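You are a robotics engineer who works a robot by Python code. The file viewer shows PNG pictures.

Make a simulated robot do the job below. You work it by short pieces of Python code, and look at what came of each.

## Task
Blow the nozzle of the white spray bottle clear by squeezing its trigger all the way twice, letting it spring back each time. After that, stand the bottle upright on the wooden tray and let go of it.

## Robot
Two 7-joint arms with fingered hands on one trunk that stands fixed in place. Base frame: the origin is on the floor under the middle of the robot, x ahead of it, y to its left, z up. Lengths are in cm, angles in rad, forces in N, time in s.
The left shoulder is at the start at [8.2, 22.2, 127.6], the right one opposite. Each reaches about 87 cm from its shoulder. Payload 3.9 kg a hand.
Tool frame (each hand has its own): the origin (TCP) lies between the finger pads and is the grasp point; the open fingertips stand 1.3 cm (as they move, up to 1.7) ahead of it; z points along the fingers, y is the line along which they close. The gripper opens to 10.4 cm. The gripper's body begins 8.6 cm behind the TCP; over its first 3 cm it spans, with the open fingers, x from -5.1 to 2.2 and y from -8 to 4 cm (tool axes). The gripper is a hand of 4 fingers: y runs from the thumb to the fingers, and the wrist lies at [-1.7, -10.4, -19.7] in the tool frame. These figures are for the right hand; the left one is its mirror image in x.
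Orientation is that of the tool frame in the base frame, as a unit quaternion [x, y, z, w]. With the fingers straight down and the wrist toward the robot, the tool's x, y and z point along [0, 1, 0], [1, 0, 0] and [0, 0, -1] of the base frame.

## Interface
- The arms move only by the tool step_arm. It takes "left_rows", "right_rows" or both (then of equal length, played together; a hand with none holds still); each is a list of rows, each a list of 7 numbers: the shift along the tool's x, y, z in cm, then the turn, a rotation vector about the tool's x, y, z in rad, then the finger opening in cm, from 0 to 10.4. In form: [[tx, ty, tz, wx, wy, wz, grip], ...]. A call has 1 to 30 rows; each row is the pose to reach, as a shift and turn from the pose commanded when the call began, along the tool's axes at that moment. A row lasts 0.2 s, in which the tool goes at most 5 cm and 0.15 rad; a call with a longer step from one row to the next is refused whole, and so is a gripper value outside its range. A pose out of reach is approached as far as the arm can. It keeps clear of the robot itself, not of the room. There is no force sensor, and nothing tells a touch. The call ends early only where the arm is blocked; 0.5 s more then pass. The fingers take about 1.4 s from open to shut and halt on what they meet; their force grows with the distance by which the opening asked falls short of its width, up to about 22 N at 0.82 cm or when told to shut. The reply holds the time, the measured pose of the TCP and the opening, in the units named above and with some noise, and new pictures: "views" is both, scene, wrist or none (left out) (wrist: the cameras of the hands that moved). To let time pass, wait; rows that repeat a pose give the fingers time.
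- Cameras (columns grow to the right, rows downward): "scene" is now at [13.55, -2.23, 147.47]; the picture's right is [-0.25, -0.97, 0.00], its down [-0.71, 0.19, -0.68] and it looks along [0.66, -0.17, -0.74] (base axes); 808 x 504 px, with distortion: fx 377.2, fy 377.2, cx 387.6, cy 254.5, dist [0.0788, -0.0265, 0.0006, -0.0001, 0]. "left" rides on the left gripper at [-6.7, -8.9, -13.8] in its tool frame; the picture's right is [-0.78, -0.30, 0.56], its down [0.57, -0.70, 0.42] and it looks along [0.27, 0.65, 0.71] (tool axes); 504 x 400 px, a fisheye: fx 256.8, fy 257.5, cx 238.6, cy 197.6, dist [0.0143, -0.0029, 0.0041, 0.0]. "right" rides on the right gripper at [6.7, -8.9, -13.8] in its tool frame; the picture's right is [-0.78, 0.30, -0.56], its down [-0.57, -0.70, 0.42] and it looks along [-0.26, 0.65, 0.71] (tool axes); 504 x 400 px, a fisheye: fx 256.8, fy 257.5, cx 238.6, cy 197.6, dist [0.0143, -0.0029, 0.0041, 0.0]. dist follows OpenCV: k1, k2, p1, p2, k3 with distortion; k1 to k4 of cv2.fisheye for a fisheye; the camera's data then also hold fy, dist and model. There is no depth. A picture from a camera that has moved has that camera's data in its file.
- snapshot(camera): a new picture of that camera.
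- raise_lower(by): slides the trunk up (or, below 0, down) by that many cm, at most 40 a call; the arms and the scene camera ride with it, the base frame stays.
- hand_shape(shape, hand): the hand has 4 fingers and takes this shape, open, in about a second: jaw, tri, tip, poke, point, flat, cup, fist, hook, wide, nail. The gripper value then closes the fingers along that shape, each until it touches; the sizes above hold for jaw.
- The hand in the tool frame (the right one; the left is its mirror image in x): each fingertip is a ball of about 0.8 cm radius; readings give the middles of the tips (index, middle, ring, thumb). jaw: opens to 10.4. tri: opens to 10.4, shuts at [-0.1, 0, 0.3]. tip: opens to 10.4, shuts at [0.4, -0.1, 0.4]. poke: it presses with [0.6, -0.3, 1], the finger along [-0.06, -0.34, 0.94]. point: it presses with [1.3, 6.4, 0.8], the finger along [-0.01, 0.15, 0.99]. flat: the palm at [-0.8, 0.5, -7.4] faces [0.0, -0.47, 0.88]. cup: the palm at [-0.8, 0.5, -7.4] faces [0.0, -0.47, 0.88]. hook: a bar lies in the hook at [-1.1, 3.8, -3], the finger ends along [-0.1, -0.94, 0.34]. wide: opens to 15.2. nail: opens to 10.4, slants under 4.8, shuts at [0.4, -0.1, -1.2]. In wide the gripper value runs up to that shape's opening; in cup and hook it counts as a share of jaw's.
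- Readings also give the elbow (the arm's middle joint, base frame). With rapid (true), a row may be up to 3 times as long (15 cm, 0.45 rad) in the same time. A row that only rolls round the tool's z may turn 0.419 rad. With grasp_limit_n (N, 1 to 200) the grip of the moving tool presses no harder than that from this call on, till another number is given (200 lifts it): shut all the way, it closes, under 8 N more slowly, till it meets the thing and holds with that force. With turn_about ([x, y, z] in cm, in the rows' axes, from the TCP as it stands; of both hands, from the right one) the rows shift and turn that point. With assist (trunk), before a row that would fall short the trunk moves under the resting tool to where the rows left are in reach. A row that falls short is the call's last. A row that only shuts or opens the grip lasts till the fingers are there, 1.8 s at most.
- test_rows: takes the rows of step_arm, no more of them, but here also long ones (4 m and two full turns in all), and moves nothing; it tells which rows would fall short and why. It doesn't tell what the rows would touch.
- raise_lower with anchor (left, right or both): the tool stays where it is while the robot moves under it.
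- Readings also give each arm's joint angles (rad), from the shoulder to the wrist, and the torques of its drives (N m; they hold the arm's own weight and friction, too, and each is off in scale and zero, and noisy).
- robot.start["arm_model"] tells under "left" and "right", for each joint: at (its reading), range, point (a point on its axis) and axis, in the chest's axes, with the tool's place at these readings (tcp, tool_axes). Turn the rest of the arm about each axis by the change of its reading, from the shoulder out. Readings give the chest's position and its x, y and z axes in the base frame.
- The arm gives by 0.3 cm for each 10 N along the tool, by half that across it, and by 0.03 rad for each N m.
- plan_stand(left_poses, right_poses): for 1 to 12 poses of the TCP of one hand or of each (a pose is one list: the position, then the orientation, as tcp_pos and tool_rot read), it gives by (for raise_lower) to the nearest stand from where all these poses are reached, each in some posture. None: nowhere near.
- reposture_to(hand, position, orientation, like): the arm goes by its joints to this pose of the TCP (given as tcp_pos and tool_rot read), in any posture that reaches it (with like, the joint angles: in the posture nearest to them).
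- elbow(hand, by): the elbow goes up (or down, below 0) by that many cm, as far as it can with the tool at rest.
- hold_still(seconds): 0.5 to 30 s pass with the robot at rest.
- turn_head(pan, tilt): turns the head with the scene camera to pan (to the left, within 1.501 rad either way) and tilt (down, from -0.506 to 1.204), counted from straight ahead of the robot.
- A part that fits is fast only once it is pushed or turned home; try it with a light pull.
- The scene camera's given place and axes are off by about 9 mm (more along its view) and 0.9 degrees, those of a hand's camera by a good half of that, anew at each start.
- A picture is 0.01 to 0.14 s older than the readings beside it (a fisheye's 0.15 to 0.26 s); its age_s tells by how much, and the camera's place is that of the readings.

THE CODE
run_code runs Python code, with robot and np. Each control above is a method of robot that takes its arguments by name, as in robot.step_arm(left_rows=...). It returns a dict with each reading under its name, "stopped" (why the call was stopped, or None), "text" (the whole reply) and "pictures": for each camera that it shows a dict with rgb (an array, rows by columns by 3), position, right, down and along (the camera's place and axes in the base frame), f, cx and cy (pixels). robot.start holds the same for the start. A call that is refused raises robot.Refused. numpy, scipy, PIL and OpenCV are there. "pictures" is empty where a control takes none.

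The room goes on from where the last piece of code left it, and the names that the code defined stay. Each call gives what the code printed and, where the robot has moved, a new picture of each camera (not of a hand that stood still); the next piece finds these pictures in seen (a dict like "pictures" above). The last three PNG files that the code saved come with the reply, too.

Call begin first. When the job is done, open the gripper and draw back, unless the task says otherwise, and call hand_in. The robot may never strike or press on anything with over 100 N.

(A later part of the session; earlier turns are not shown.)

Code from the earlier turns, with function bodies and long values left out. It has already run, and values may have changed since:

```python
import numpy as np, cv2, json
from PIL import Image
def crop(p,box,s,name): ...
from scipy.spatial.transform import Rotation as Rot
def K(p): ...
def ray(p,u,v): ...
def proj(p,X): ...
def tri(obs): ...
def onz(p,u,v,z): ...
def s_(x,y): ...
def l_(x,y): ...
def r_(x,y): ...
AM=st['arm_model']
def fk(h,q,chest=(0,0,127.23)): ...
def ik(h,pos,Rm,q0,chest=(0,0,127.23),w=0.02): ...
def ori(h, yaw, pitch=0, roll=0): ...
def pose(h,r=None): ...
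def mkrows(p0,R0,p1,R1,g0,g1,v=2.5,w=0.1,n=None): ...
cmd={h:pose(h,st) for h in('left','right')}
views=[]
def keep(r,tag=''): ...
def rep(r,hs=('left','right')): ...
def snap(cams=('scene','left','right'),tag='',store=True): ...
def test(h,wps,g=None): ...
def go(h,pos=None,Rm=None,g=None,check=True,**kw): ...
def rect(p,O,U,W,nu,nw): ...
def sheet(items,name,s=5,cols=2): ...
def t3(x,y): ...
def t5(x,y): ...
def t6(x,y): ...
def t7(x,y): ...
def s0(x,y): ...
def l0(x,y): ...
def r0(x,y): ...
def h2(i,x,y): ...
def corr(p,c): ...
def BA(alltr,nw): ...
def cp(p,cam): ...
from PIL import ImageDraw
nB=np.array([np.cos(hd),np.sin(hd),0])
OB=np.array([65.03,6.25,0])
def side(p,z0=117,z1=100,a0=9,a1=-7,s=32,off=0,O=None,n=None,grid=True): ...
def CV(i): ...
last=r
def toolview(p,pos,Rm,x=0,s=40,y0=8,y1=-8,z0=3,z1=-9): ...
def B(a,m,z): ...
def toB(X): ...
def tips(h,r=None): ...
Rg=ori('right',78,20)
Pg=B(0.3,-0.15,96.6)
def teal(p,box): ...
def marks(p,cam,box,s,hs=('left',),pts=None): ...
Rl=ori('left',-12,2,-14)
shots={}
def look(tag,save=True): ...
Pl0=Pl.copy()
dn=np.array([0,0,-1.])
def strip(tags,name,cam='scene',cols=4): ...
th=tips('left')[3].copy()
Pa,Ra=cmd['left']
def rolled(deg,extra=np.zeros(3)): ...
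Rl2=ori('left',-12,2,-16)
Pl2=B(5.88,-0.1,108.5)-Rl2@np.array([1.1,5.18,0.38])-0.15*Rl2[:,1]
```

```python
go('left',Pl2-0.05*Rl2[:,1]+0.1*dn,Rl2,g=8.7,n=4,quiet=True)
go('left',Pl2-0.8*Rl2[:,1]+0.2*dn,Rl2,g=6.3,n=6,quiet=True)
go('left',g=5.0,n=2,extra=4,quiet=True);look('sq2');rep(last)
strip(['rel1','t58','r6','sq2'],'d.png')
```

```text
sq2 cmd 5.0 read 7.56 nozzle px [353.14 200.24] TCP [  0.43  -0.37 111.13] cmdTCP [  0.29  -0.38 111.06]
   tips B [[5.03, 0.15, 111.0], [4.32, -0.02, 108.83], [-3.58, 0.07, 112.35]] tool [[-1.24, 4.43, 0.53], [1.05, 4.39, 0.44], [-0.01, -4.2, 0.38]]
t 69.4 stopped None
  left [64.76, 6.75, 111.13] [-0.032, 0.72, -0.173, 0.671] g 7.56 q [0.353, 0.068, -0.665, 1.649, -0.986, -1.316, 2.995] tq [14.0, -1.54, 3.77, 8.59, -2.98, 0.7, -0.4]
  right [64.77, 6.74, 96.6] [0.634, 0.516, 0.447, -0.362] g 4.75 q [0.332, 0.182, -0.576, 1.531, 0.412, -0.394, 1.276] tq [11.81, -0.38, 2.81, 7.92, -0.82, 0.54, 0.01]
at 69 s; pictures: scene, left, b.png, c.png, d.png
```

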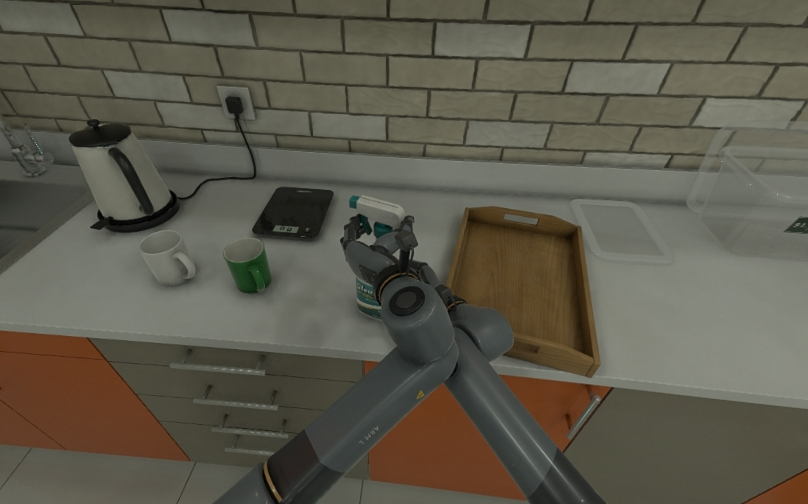

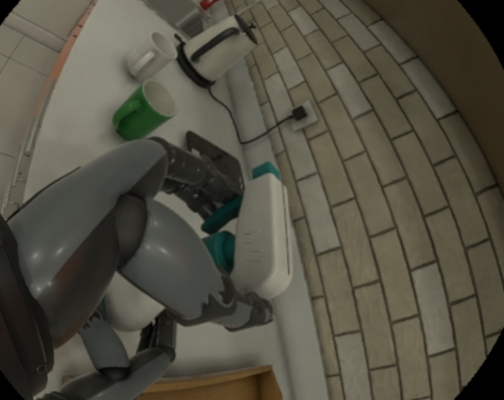

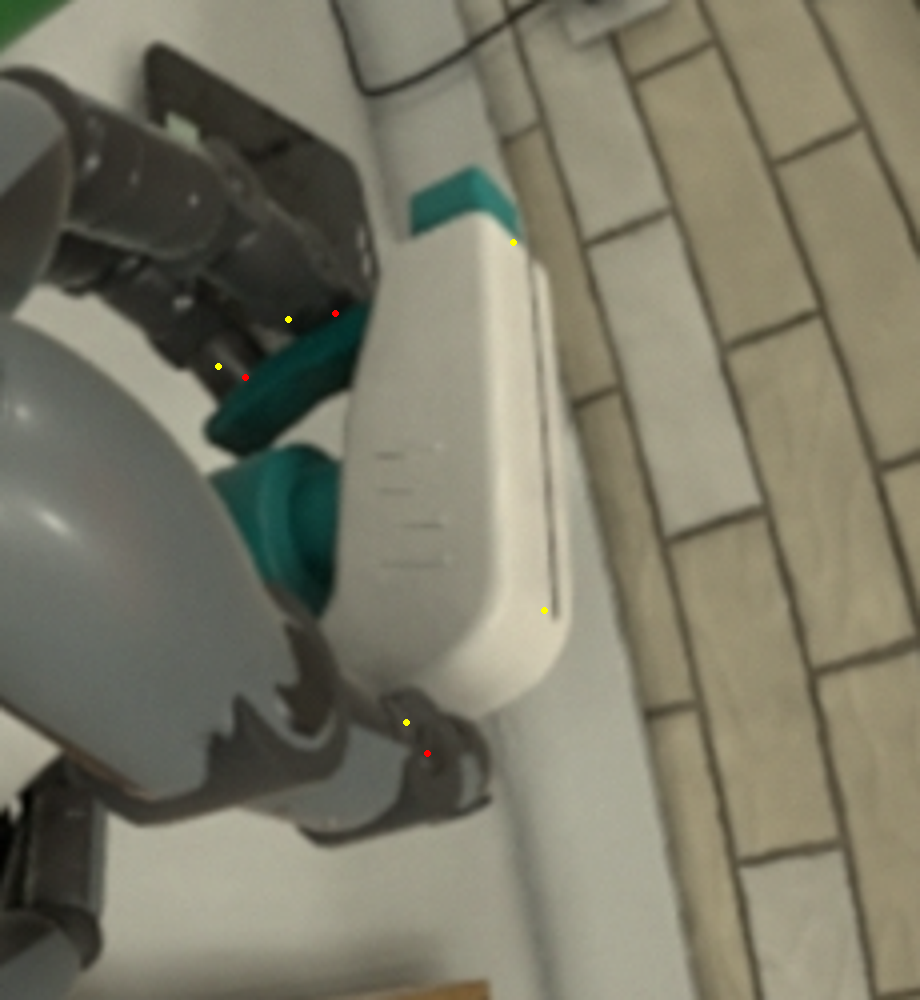

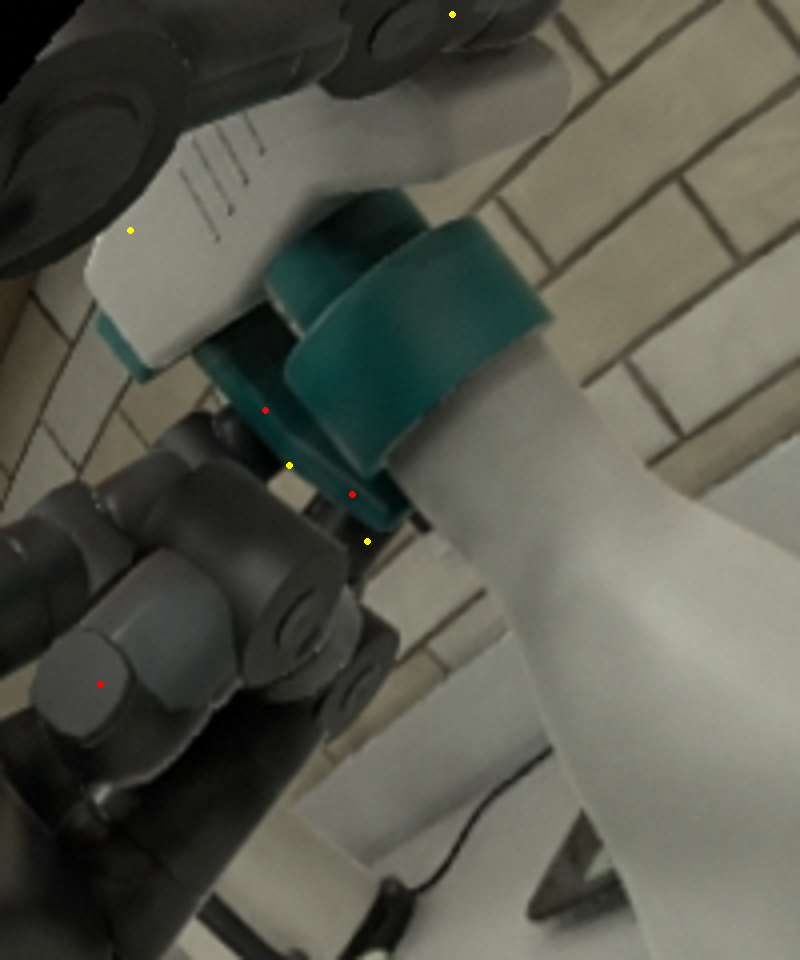

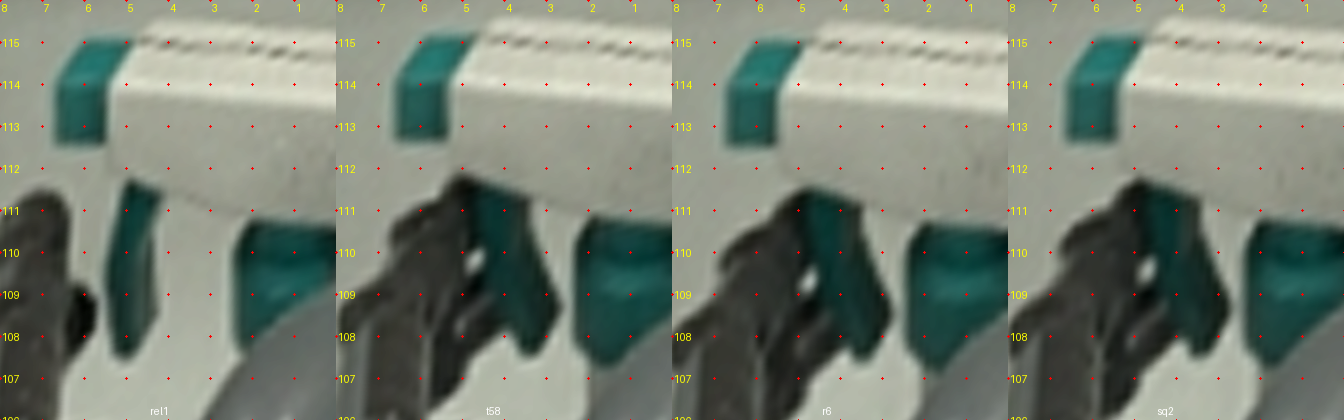

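```python
th=tips('left')[3].copy();Pa,Ra=cmd['left']
go('left',*rolled(-2.5,-0.12*Rl2[:,1]),g=4.0,n=4,extra=3,quiet=True);look('sq2b',save=False);rep(last)
def gap(t):
    p=cp(shots[t][0]['scene'],'scene');s=40
    im=rect(p,OB+nB*7+[0,0,110.2],-nB/s,np.array([0,0,-1/s]),6*s,int(1.4*s)).astype(float)
    red=im[...,0];out=[]
    for row in red:
        j=int(np.argmax(row[int(3.0*s):int(5*s)]))+int(3.0*s) if t not in('in','rel1','rel2','t82') else int(3.6*s)
        thr=(row[j]+row[int(5.2*s):int(5.8*s)].mean())/2
        l=j
        while l>0 and row[l]>thr: l-=1
        r_=j
        while r_<len(row)-1 and row[r_]>thr: r_+=1
        out.append((r_-l)/s)
    return round(float(np.mean(out)),3)
for t in ['in','t82','t76','t70','t64','t58','r3','r6','rel1','sq2','sq2b']: print(t,gap(t))
strip(['t58','r6','sq2','sq2b'],'d.png')
```

```text
sq2b cmd 4.0 read 7.6 nozzle px [353.9  200.28] TCP [  0.19  -0.41 111.21] cmdTCP [  0.11  -0.39 110.92]
   tips B [[4.79, 0.09, 110.97], [4.14, -0.09, 108.79], [-3.78, 0.09, 112.36]] tool [[-1.24, 4.43, 0.53], [1.04, 4.51, 0.42], [0.15, -4.14, 0.44]]
t 71.3 stopped None
  left [64.67, 6.52, 111.21] [-0.042, 0.718, -0.18, 0.671] g 7.6 q [0.353, 0.056, -0.66, 1.651, -0.979, -1.318, 3.004] tq [11.09, -1.98, 1.51, 7.12, -1.36, 0.65, -0.35]
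  right [64.74, 6.71, 96.62] [0.635, 0.517, 0.446, -0.362] g 4.76 q [0.33, 0.183, -0.576, 1.531, 0.412, -0.396, 1.276] tq [12.17, -1.6, 2.54, 8.15, -0.7, 0.65, -0.06]
in 1.938
t82 1.905
t76 1.287
t70 0.918
t64 0.618
t58 0.625
r3 0.671
r6 0.653
rel1 1.93
sq2 0.619
sq2b 0.617
at 71 s; pictures: scene, d.png
```

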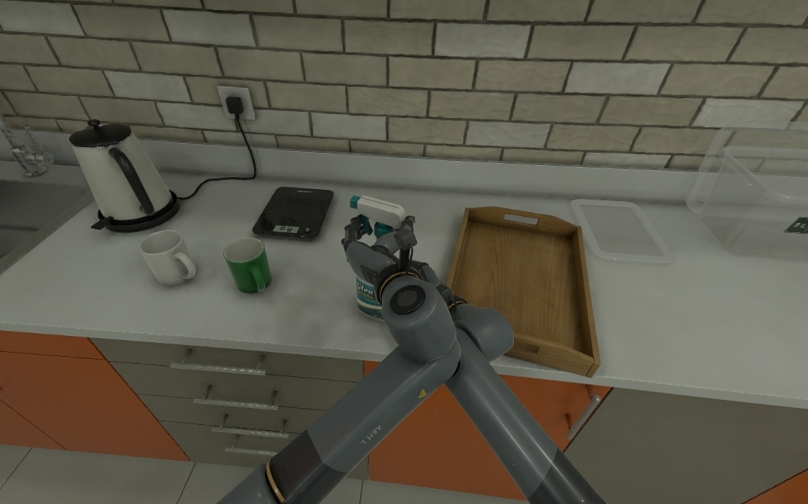

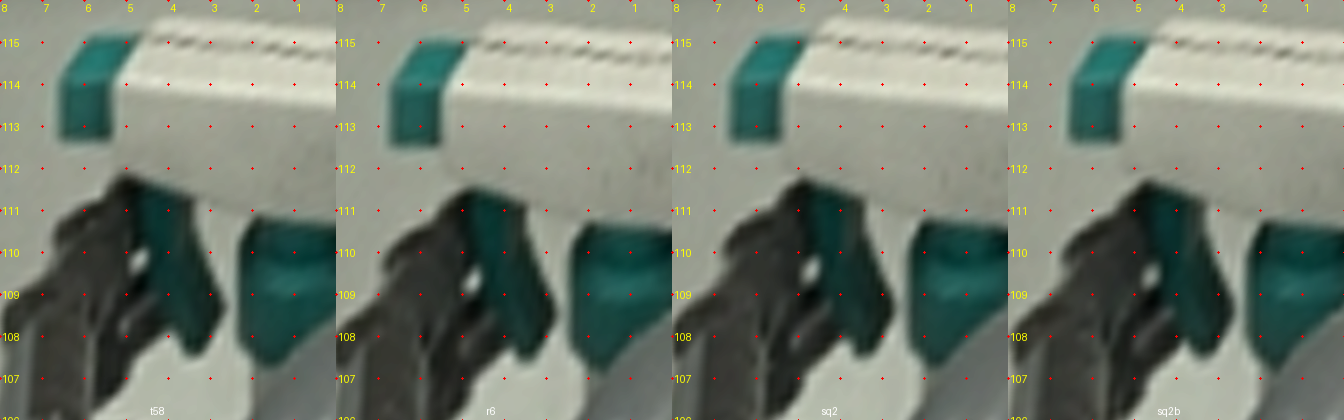

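```python
go('left',Pl2-0.8*Rl2[:,1]+0.1*dn,Rl2,g=6.6,n=3,quiet=True)
Px=Pl2-0.15*Rl2[:,1]
go('left',Px,Rl2,g=8.8,n=6,quiet=True)
go('left',g=10.4,n=3,extra=5,quiet=True);look('rel2',save=False);print('gap',gap('rel2'))
go('left',Px-4*Rl2[:,2],Rl2,v=0.8,quiet=True)
go('left',Px-11*Rl2[:,2],Rl2,v=2,quiet=True)
go('left',(52,24,113),ori('left',-12,10),v=2.5,extra=1)
o=look('away',save=False);print('gap',gap('away'))
strip(['in','sq2b','rel2','away'],'d.png')
crop(o['scene'],(300,170,620,400),3,'a.png');crop(o['right'],(0,0,504,400),2,'b.png')
```

```text
rel2 cmd 10.4 read 10.27 nozzle px [352.33 200.23] TCP [  0.82  -0.41 111.14] cmdTCP [  0.92  -0.39 111.08]
   tips B [[6.72, -0.17, 110.65], [6.24, -0.12, 108.48], [-4.92, -0.21, 112.76]] tool [[-1.17, 5.8, 0.25], [1.04, 5.94, 0.39], [0.02, -5.97, 0.14]]
gap 1.945
t 83.2 stopped None
  left [52.14, 23.79, 113.01] [0.08, 0.764, -0.068, 0.637] g 10.27 q [-0.152, 0.557, -0.499, 2.323, -0.873, -1.23, 2.655] tq [4.95, 3.48, 3.95, 6.52, -1.34, 0.41, -0.23]
  err [ 0.14 -0.21  0.01] 0.006
away cmd 10.4 read 10.27 nozzle px [352.2  200.25] TCP [ 14.48 -16.26 113.01] cmdTCP [ 14.65 -16.44 113.  ]
   tips B [[20.28, -15.79, 114.1], [20.41, -16.05, 111.91], [8.51, -16.13, 112.98]] tool [[-1.17, 5.8, 0.25], [1.04, 5.94, 0.39], [0.02, -5.97, 0.14]]
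gap 1.923
at 83 s; pictures: scene, left, d.png, a.png, b.png
```

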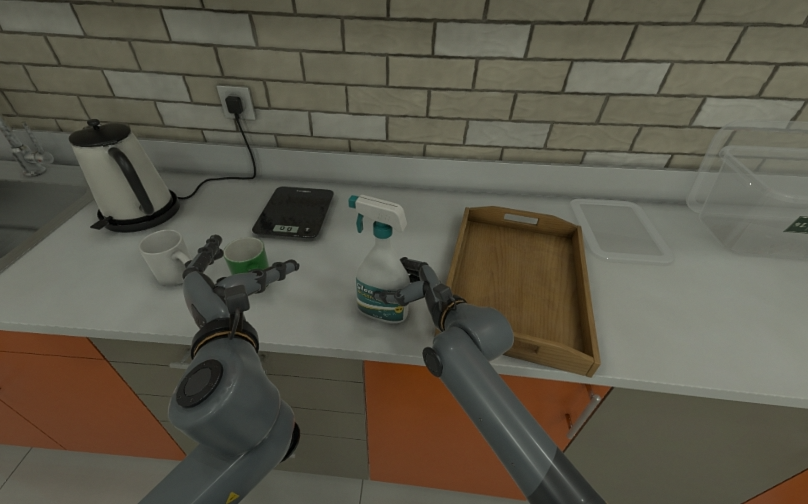

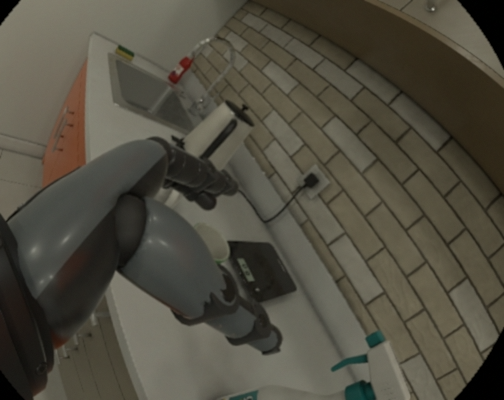

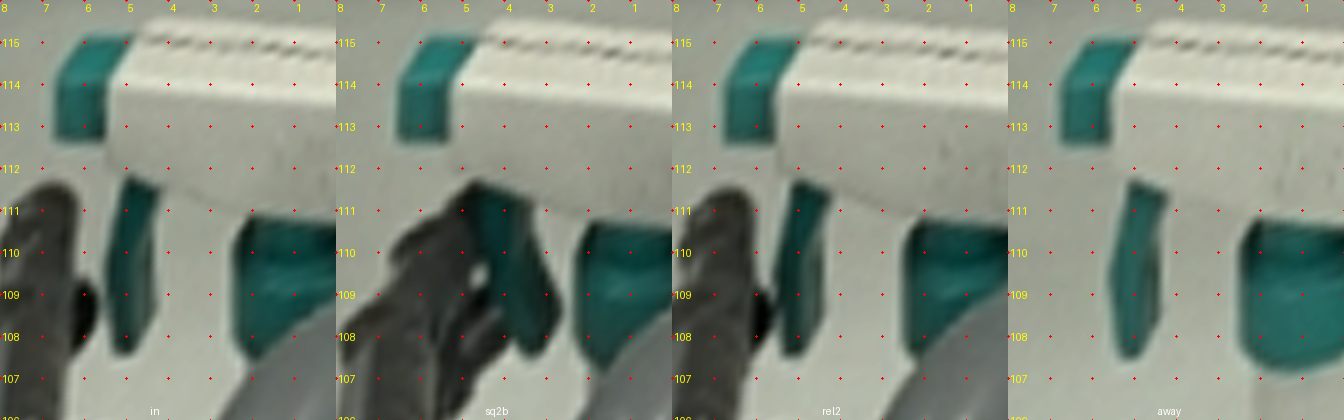

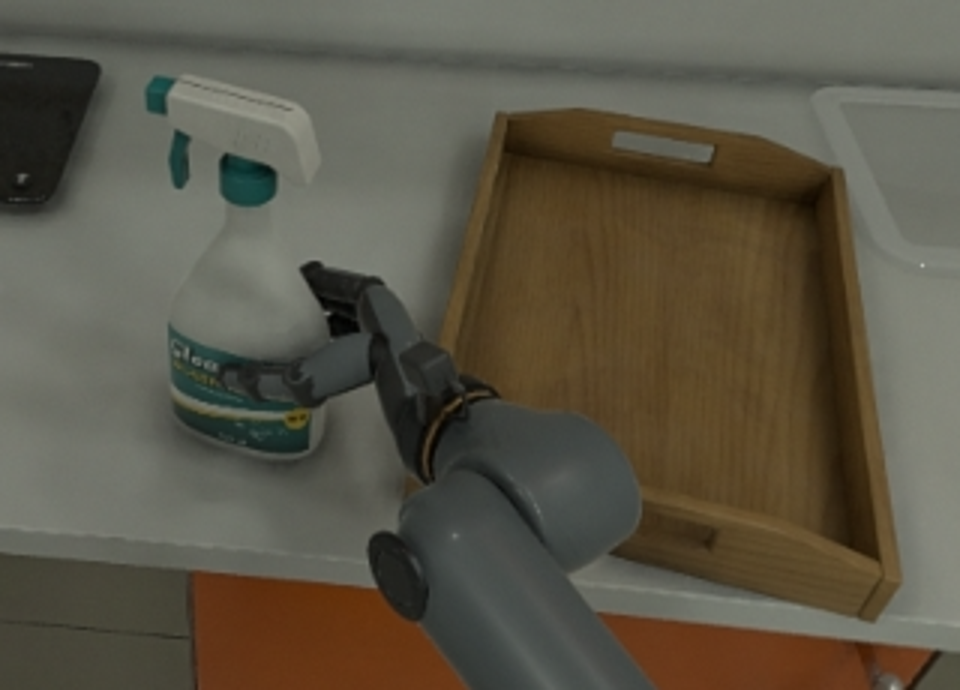

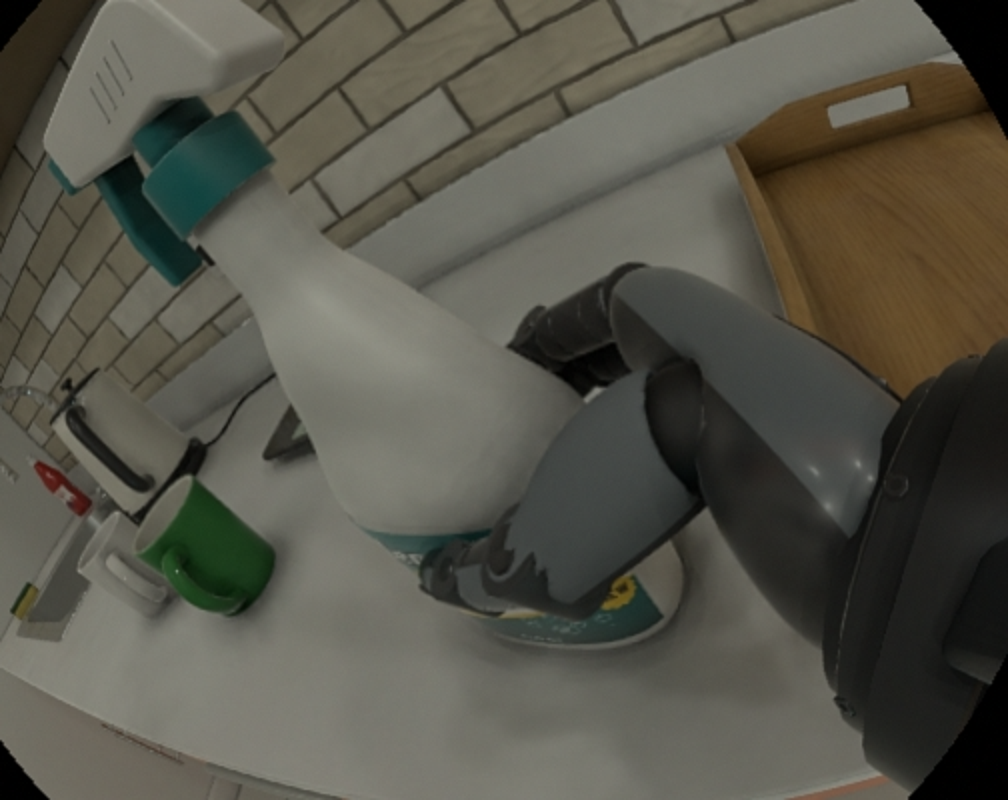

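```python
def T(obs): return tri([(CV(i),u,v) for i,u,v in obs])
def S5(x,y): return (0,310+x/5-.5,130+y/5-.5)
def R4(x,y): return (1,30+x/4-.5,80+y/4-.5)
def L5(x,y): return (2,330+x/5-.5,y/5-.5)
iR4=[i for i,v in enumerate(views) if v['tag']=='R4' and v['cam']=='right'][0]
print('floor far left',T([S5(131,209),R4(553,135),L5(163,333),h2(9,430,340),h2(iR4,683,232)]))
print('floor far right',T([S5(613,190),R4(808,372),L5(512,167),h2(11,873,260),h2(iR4,926,160)]))
print('outer bottom near left',T([S5(98,812),L5(603,980)]))
print('handle top',T([S5(232,108),R4(640,122),L5(190,215)]),T([S5(515,99),L5(415,110),h2(11,811,224)]))
print('bowl',onz(CV(0),680,200,89))
ref=snap(['right'],store=False)['right'];rep(last,['right'])
go('right',Pg+[0,0,1.5],Rg,v=0.4,extra=2)
o=snap(['scene','right'],store=False)
print(teal(ref,(40,40,145,150)),teal(o['right'],(40,40,145,150)),last['right_fingertips'])
crop(o['scene'],(300,170,620,400),3,'a.png');crop(o['right'],(0,0,504,400),2,'b.png')
```

```text
floor far left (array([ 96.08, -12.71,  89.84]), [0.85, 0.37, 0.56, 0.18, 0.27])
floor far right (array([ 92.72, -36.85,  89.13]), [0.3, 0.58, 0.24, 0.16, 0.22])
outer bottom near left (array([59.37, -3.78, 88.56]), [0.02, 0.02])
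handle top (array([ 96.88, -17.52,  94.46]), [0.07, 0.09, 0.05]) (array([ 94.06, -31.61,  94.44]), [0.12, 0.03, 0.1])
bowl [ 64.51 -88.86  89.  ]
t 83.2 stopped None
  right [64.76, 6.74, 96.59] [0.634, 0.517, 0.445, -0.363] g 4.69 q [0.332, 0.182, -0.576, 1.532, 0.412, -0.401, 1.278] tq [12.27, -1.88, 2.79, 9.2, -0.79, 1.0, -0.04]
t 85.7 stopped None
  right [64.73, 6.57, 98.03] [0.636, 0.517, 0.444, -0.363] g 4.72 q [0.337, 0.199, -0.581, 1.574, 0.386, -0.435, 1.326] tq [17.43, -3.46, 4.02, 13.91, -0.82, 2.91, 0.26]
  err [-0.22 -0.   -0.07] 0.006
[92.01 92.31] [91.29 94.41] [[0.96, 3.3, 0.32], [-1.12, 3.41, 0.37], [-3.22, 3.42, 0.0], [-0.05, -3.35, 0.29]]
at 86 s; pictures: scene, right, a.png, b.png
```

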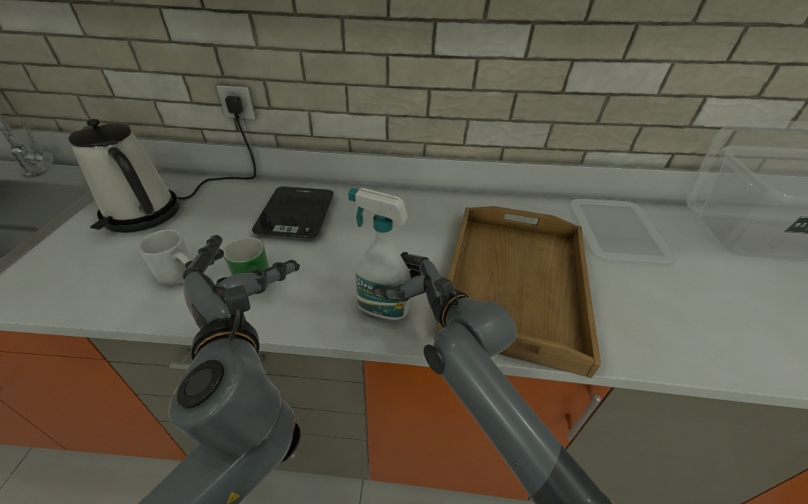

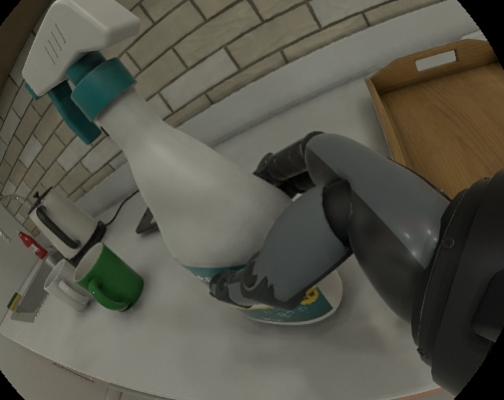

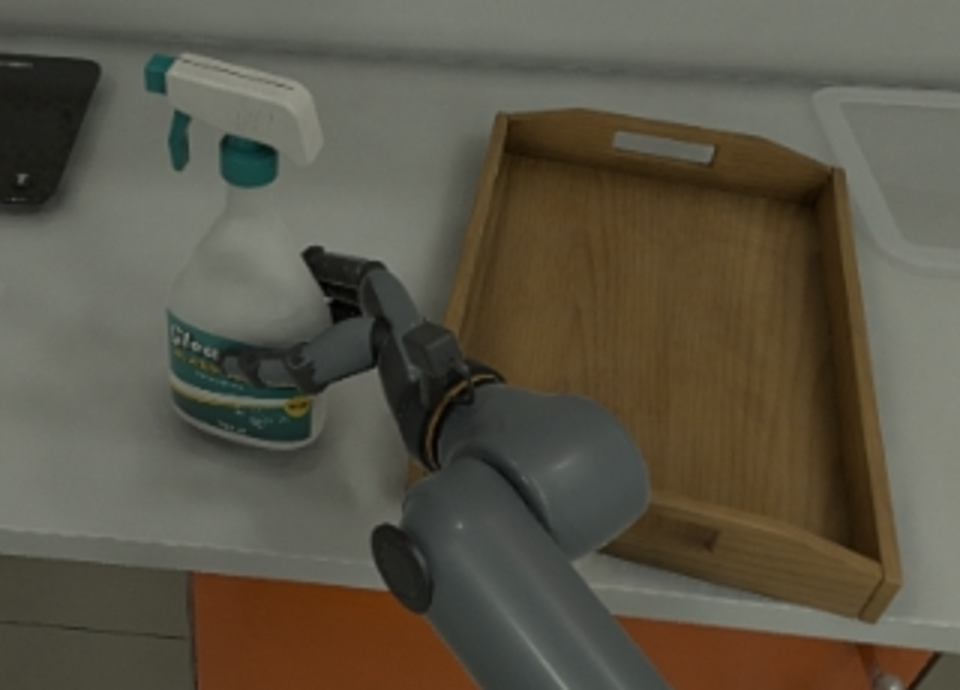

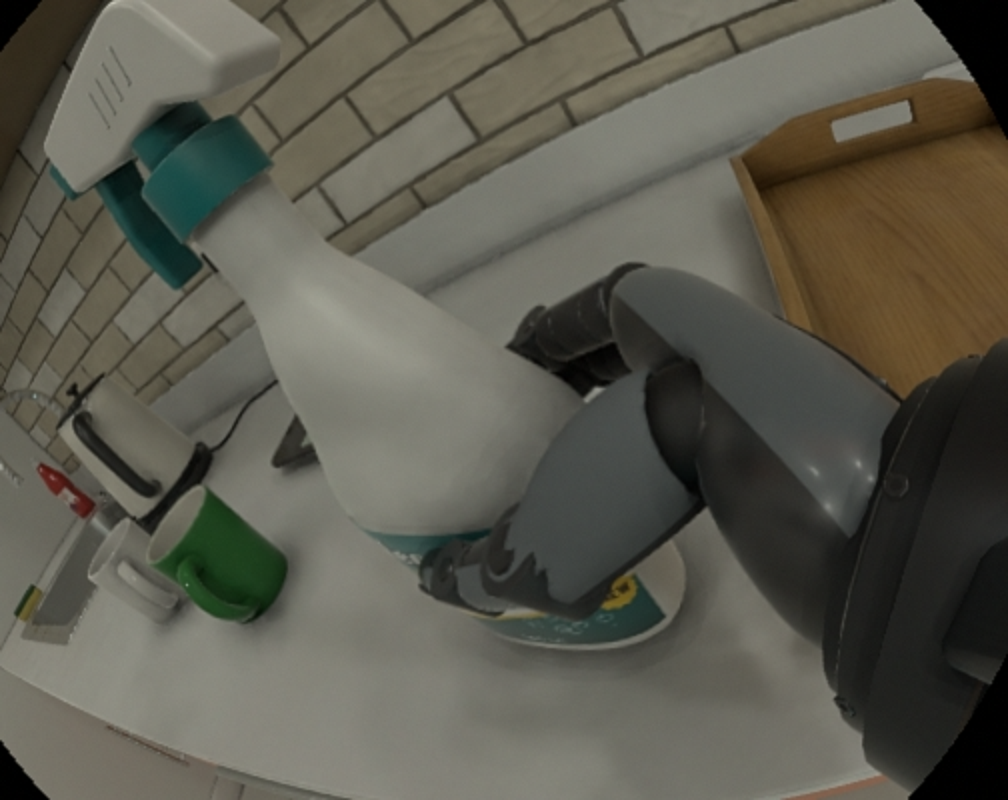

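```python
go('right',Pg+[0,0,9],Rg,v=1.2,extra=1,quiet=True)
o=snap(['right'],store=False);print(teal(o['right'],(40,40,145,150)))
Pt=np.array([75.,-19.5,Pg[2]])
go('right',Pt+[0,0,9],Rg,v=1.5,extra=1)
o=snap(['right'],store=False);print(teal(o['right'],(40,40,145,150)))
last=robot.turn_head(pan=-0.25,tilt=0.72)
go('right',Pt+[0,0,2.5],Rg,v=1.0,extra=2)
o=snap(['scene','right'],store=False);print(teal(o['right'],(40,40,145,150)))
crop(o['scene'],(280,150,600,400),3,'a.png');crop(o['right'],(0,0,504,400),2,'b.png')
```

```text
[92.61 92.54]
t 92.3 stopped None
  right [74.82, -19.31, 105.53] [0.638, 0.514, 0.445, -0.362] g 4.7 q [0.6, 0.74, -0.363, 1.356, 1.602, -0.585, 0.604] tq [22.14, 8.89, 9.85, 9.14, 0.33, 2.1, 0.28]
  err [-0.18  0.19 -0.07] 0.005
[93.4  93.02]
t 95.8 stopped None
  right [74.93, -19.27, 99.05] [0.638, 0.514, 0.445, -0.362] g 4.68 q [0.581, 0.625, -0.318, 1.192, 1.689, -0.6, 0.353] tq [22.86, 9.15, 8.01, 10.77, 0.85, 1.4, 0.27]
  err [-0.07  0.23 -0.05] 0.005
[94.03 92.67]
at 96 s; pictures: scene, right, a.png, b.png
```

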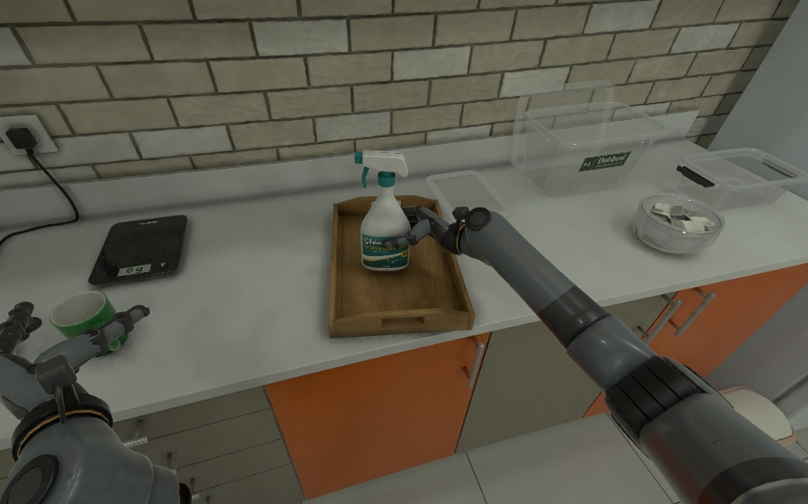

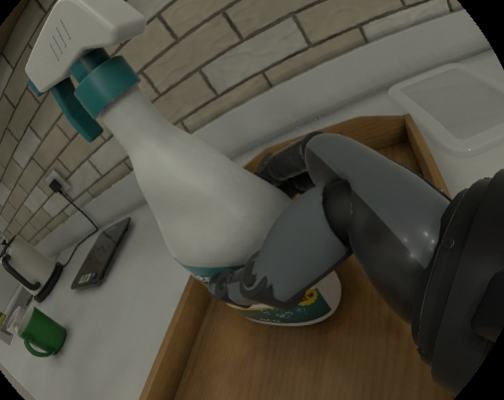

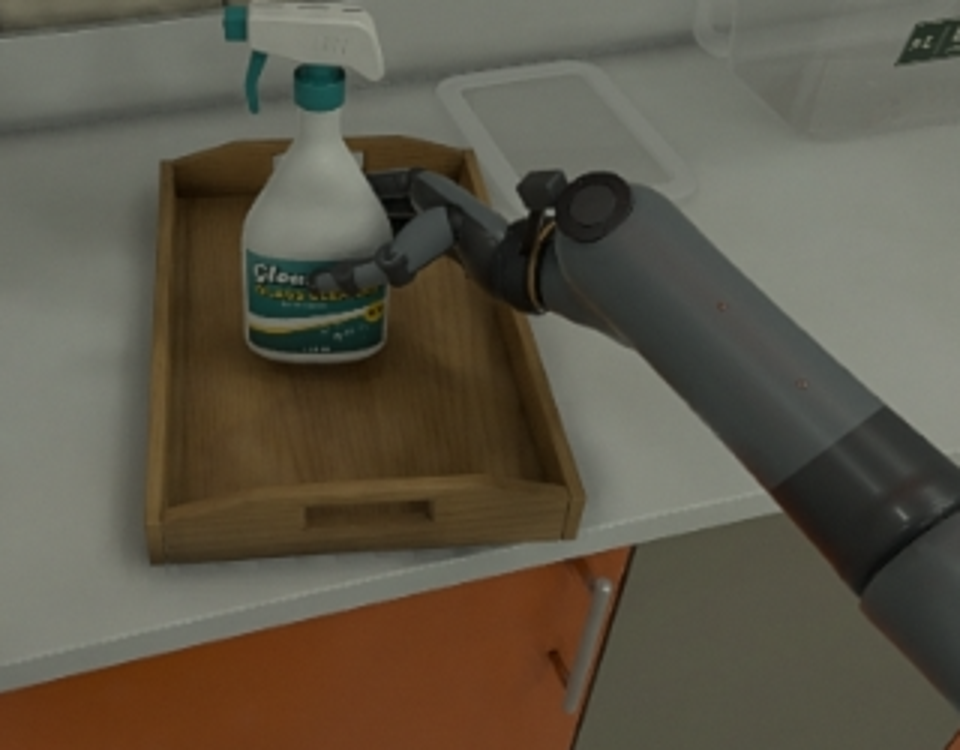

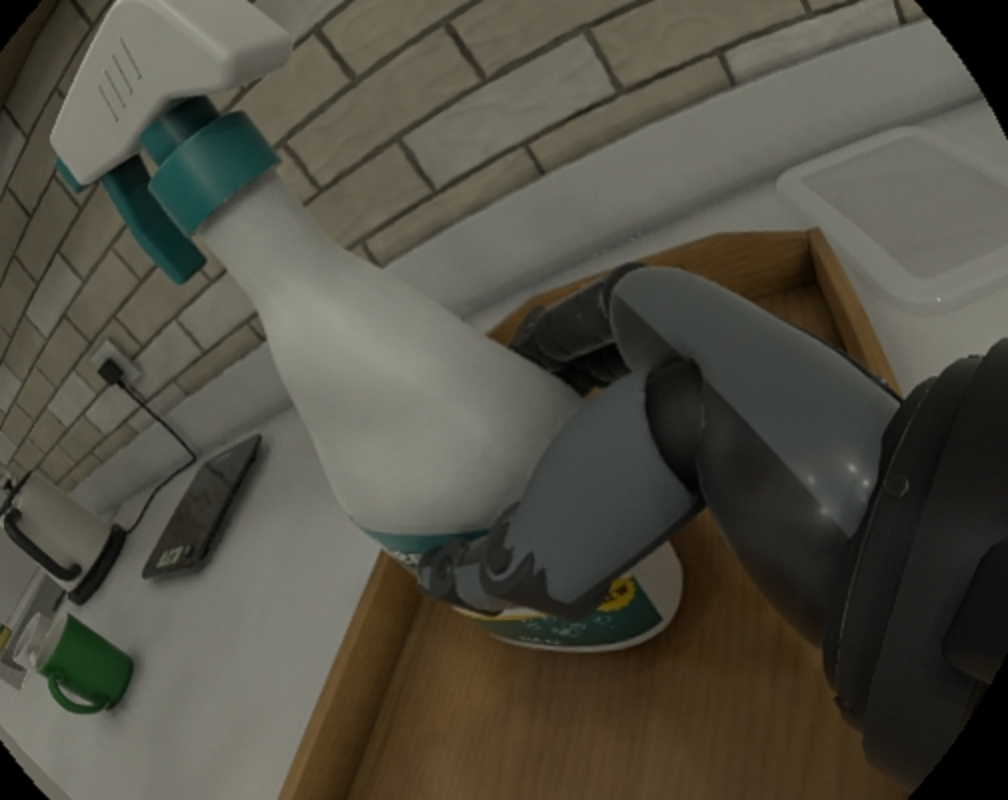

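```python
def axes(h,q):
    m=AM[h];Rm=np.eye(3);out=[]
    for i in range(7):
        a=np.array(m['axis'][i]);a=a/np.linalg.norm(a);out.append(Rm@a)
        Rm=Rm@Rot.from_rotvec(a*(q[i]-m['at'][i])).as_matrix()
    return np.array(out)
for nm,r in (('grasp',shots['away'][1]),('now',last)):
    q=np.array(r['right_joint angles']);pts=fk('right',q,np.array(r['chest position']))[2];print(nm,'wrist',pts[5],'ax6',axes('right',q)[5],'elbow',r['right_elbow'])
q=np.array(shots['away'][1]['right_joint angles']);w=fk('right',q)[2][5];a=axes('right',q)[5]
marks(shots['away'][0]['scene'],'scene',(400,270,560,400),5,hs=(),pts=np.array([w+a*k for k in range(-10,11,2)])).save('a.png')
q=np.array(last['right_joint angles']);w=fk('right',q)[2][5];a=axes('right',q)[5]
marks(o['scene'],'scene',(420,180,580,310),5,hs=(),pts=np.array([w+a*k for k in range(-10,11,2)])).save('b.png')
```

```text
grasp wrist [ 50.67  -9.82 101.68] ax6 [ 0.62 -0.78 -0.08] elbow [19.13, -25.09, 100.63]
now wrist [ 60.79 -35.76 104.28] ax6 [ 0.16 -0.56 -0.81] elbow [25.49, -36.77, 109.57]
at 96 s; pictures: a.png, b.png
```

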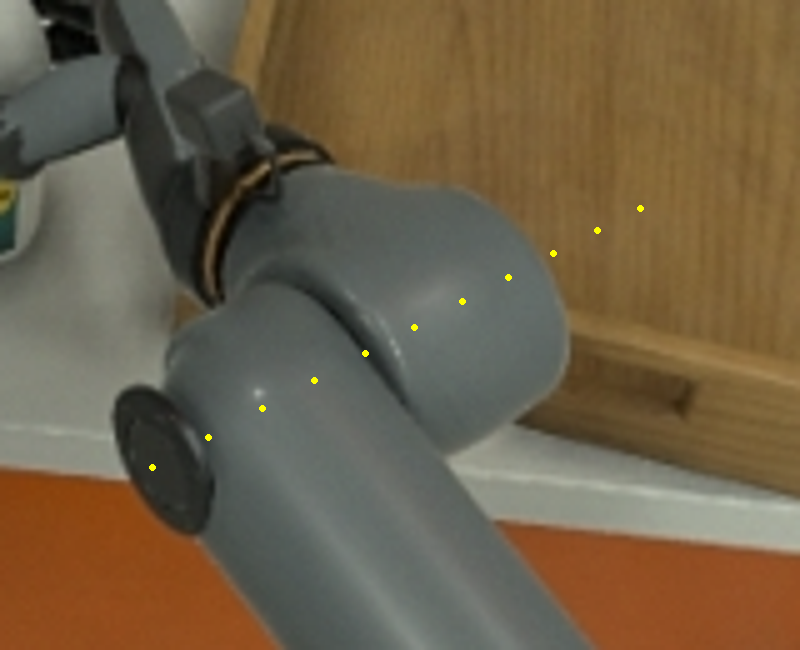

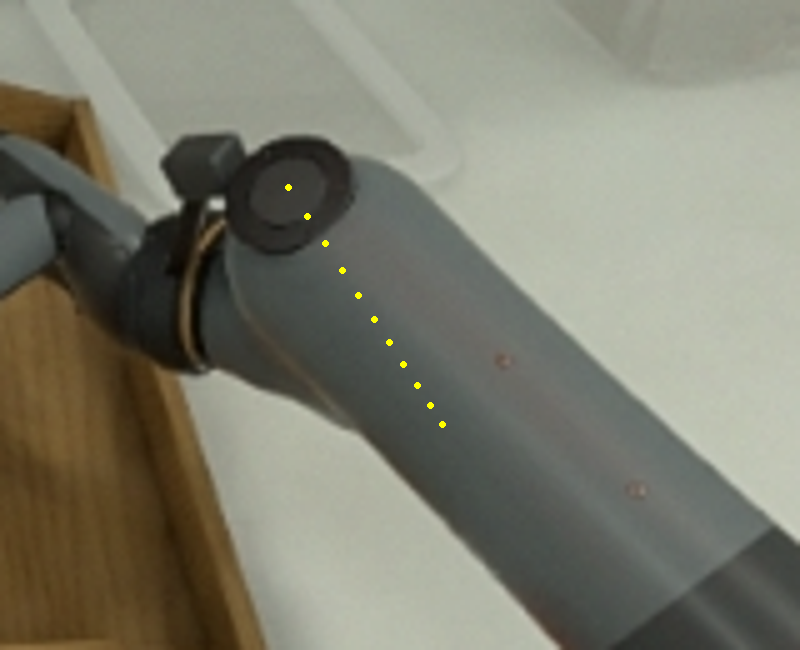

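```python
def Fz(r,r0):
    q=np.array(r['right_joint angles']);p,_,pts=fk('right',q);ax=axes('right',q)
    J=np.array([np.cross(a,(p-c)/100) for a,c in zip(ax,pts)])
    d=np.array(r['right_joint torques'])-np.array(r0['right_joint torques'])
    w=np.array([1,1,1,1,3,3,3.]);return -np.linalg.lstsq(J*w[:,None],d*w,rcond=None)[0]
r0=None
for dz in (1.9,1.6,1.3,1.05,0.8,0.6,0.4,0.2):
    r=go('right',Pt+[0,0,dz],Rg,n=2,extra=1,quiet=True,check=False)
    r0=r0 or r
    o=snap(['right','scene'],store=False);F=Fz(r,r0)
    print(dz,r['right_tcp_pos'],r['right_joint torques'],'F',F,teal(o['right'],(40,40,145,150)),teal(o['scene'],(374,168,400,192)))
    if F[2]>5: break
crop(o['scene'],(280,150,600,400),3,'a.png');crop(o['right'],(0,0,504,400),2,'b.png')
```

```text
1.9 [74.69, -19.22, 98.48] [22.59, 8.91, 8.06, 10.78, 0.87, 1.28, 0.32] F [-0. -0. -0.] [94.22 92.45] [386.57 182.75]
1.6 [74.99, -19.38, 98.13] [22.35, 8.57, 7.77, 10.54, 0.94, 1.3, 0.29] F [-0.71 -0.54  0.7 ] [93.87 92.62] [386.26 183.91]
1.3 [74.9, -19.43, 97.78] [22.39, 7.87, 7.78, 10.8, 0.96, 1.22, 0.3] F [-0.99 -1.4   0.89] [93.28 93.65] [387.15 185.1 ]
1.05 [74.96, -19.33, 97.57] [20.48, 7.85, 6.96, 9.59, 0.87, 1.04, 0.14] F [-0.58 -1.08  3.23] [93.32 93.36] [386.43 185.9 ]
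0.8 [74.91, -19.31, 97.53] [17.23, 7.45, 5.24, 8.21, 0.49, 0.55, 0.08] F [ 0.51 -1.08  7.33] [92.65 92.99] [386.25 186.18]
at 101 s; pictures: scene, right, a.png, b.png
```

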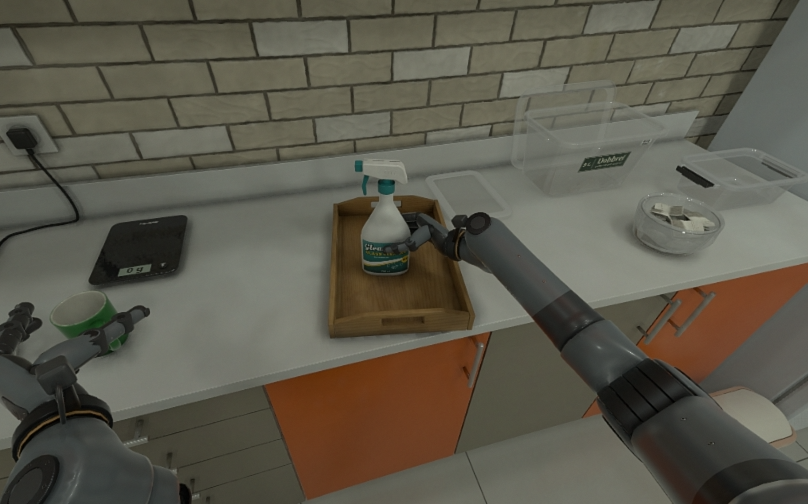

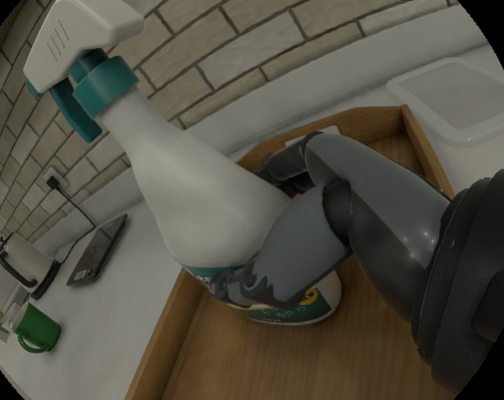

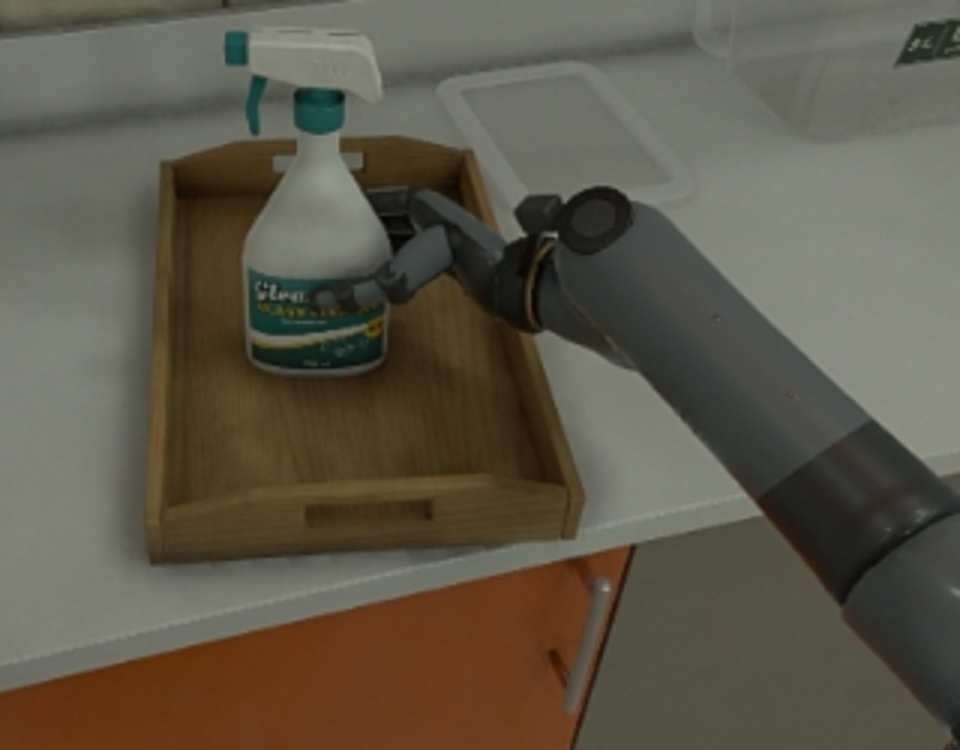

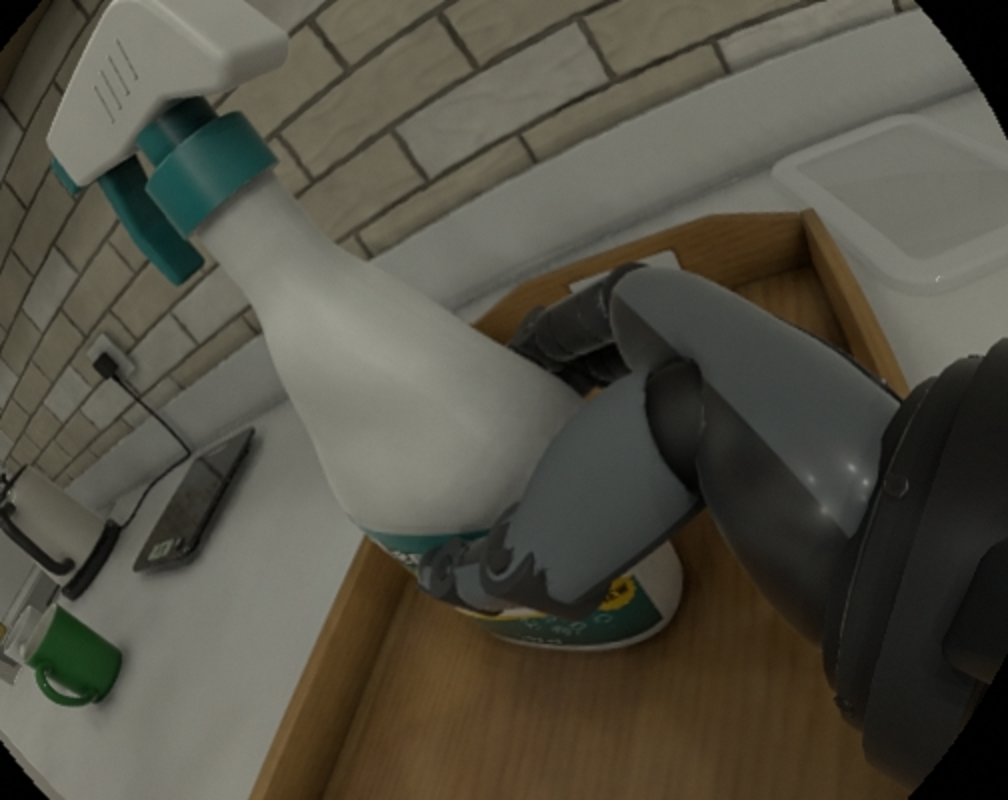

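```python
go('right',g=6.0,n=6,quiet=True)
go('right',g=10.4,n=6,extra=3,quiet=True)
o=snap(['scene'],store=False);print(last['right_grip_width'],teal(o['scene'],(374,168,400,192)))
P1=cmd['right'][0].copy()
go('right',P1-4*Rg[:,2],Rg,v=0.8,quiet=True)
o=snap(['scene'],store=False);print(teal(o['scene'],(374,168,400,192)))
go('right',P1-12*Rg[:,2],Rg,v=1.5,quiet=True)
go('right',(62,-38,114),Rg,v=2.5,extra=1)
last=robot.hold_still(seconds=2)
o=snap(['scene','right'],store=False);print(teal(o['scene'],(374,168,400,192)))
crop(o['scene'],(280,140,560,360),4,'a.png');crop(o['right'],(0,0,504,400),2,'b.png')
last=robot.turn_head(pan=0.12,tilt=0.72)
go('left',(50,36,116),v=2.5,extra=1)
```

```text
10.17 [386.27 186.4 ]
[386.17 186.39]
t 112.5 stopped None
  right [61.9, -37.92, 114.03] [0.636, 0.516, 0.445, -0.362] g 10.17 q [0.154, 1.094, 0.15, 1.604, 1.993, -0.885, 0.459] tq [11.16, 13.09, 8.39, 4.54, 0.34, 0.57, -0.02]
  err [-0.1   0.08  0.03] 0.003
[386.13 186.7 ]
t 117.4 stopped None
  left [50.05, 35.94, 116.19] [0.082, 0.764, -0.068, 0.636] g 10.27 q [-0.415, 0.66, -0.058, 2.443, -0.552, -0.965, 2.574] tq [2.63, 6.74, 5.25, 5.94, -1.18, 0.54, -0.19]
  err [ 0.05 -0.06  0.19] 0.009
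at 117 s; pictures: scene, right, left, a.png, b.png
```

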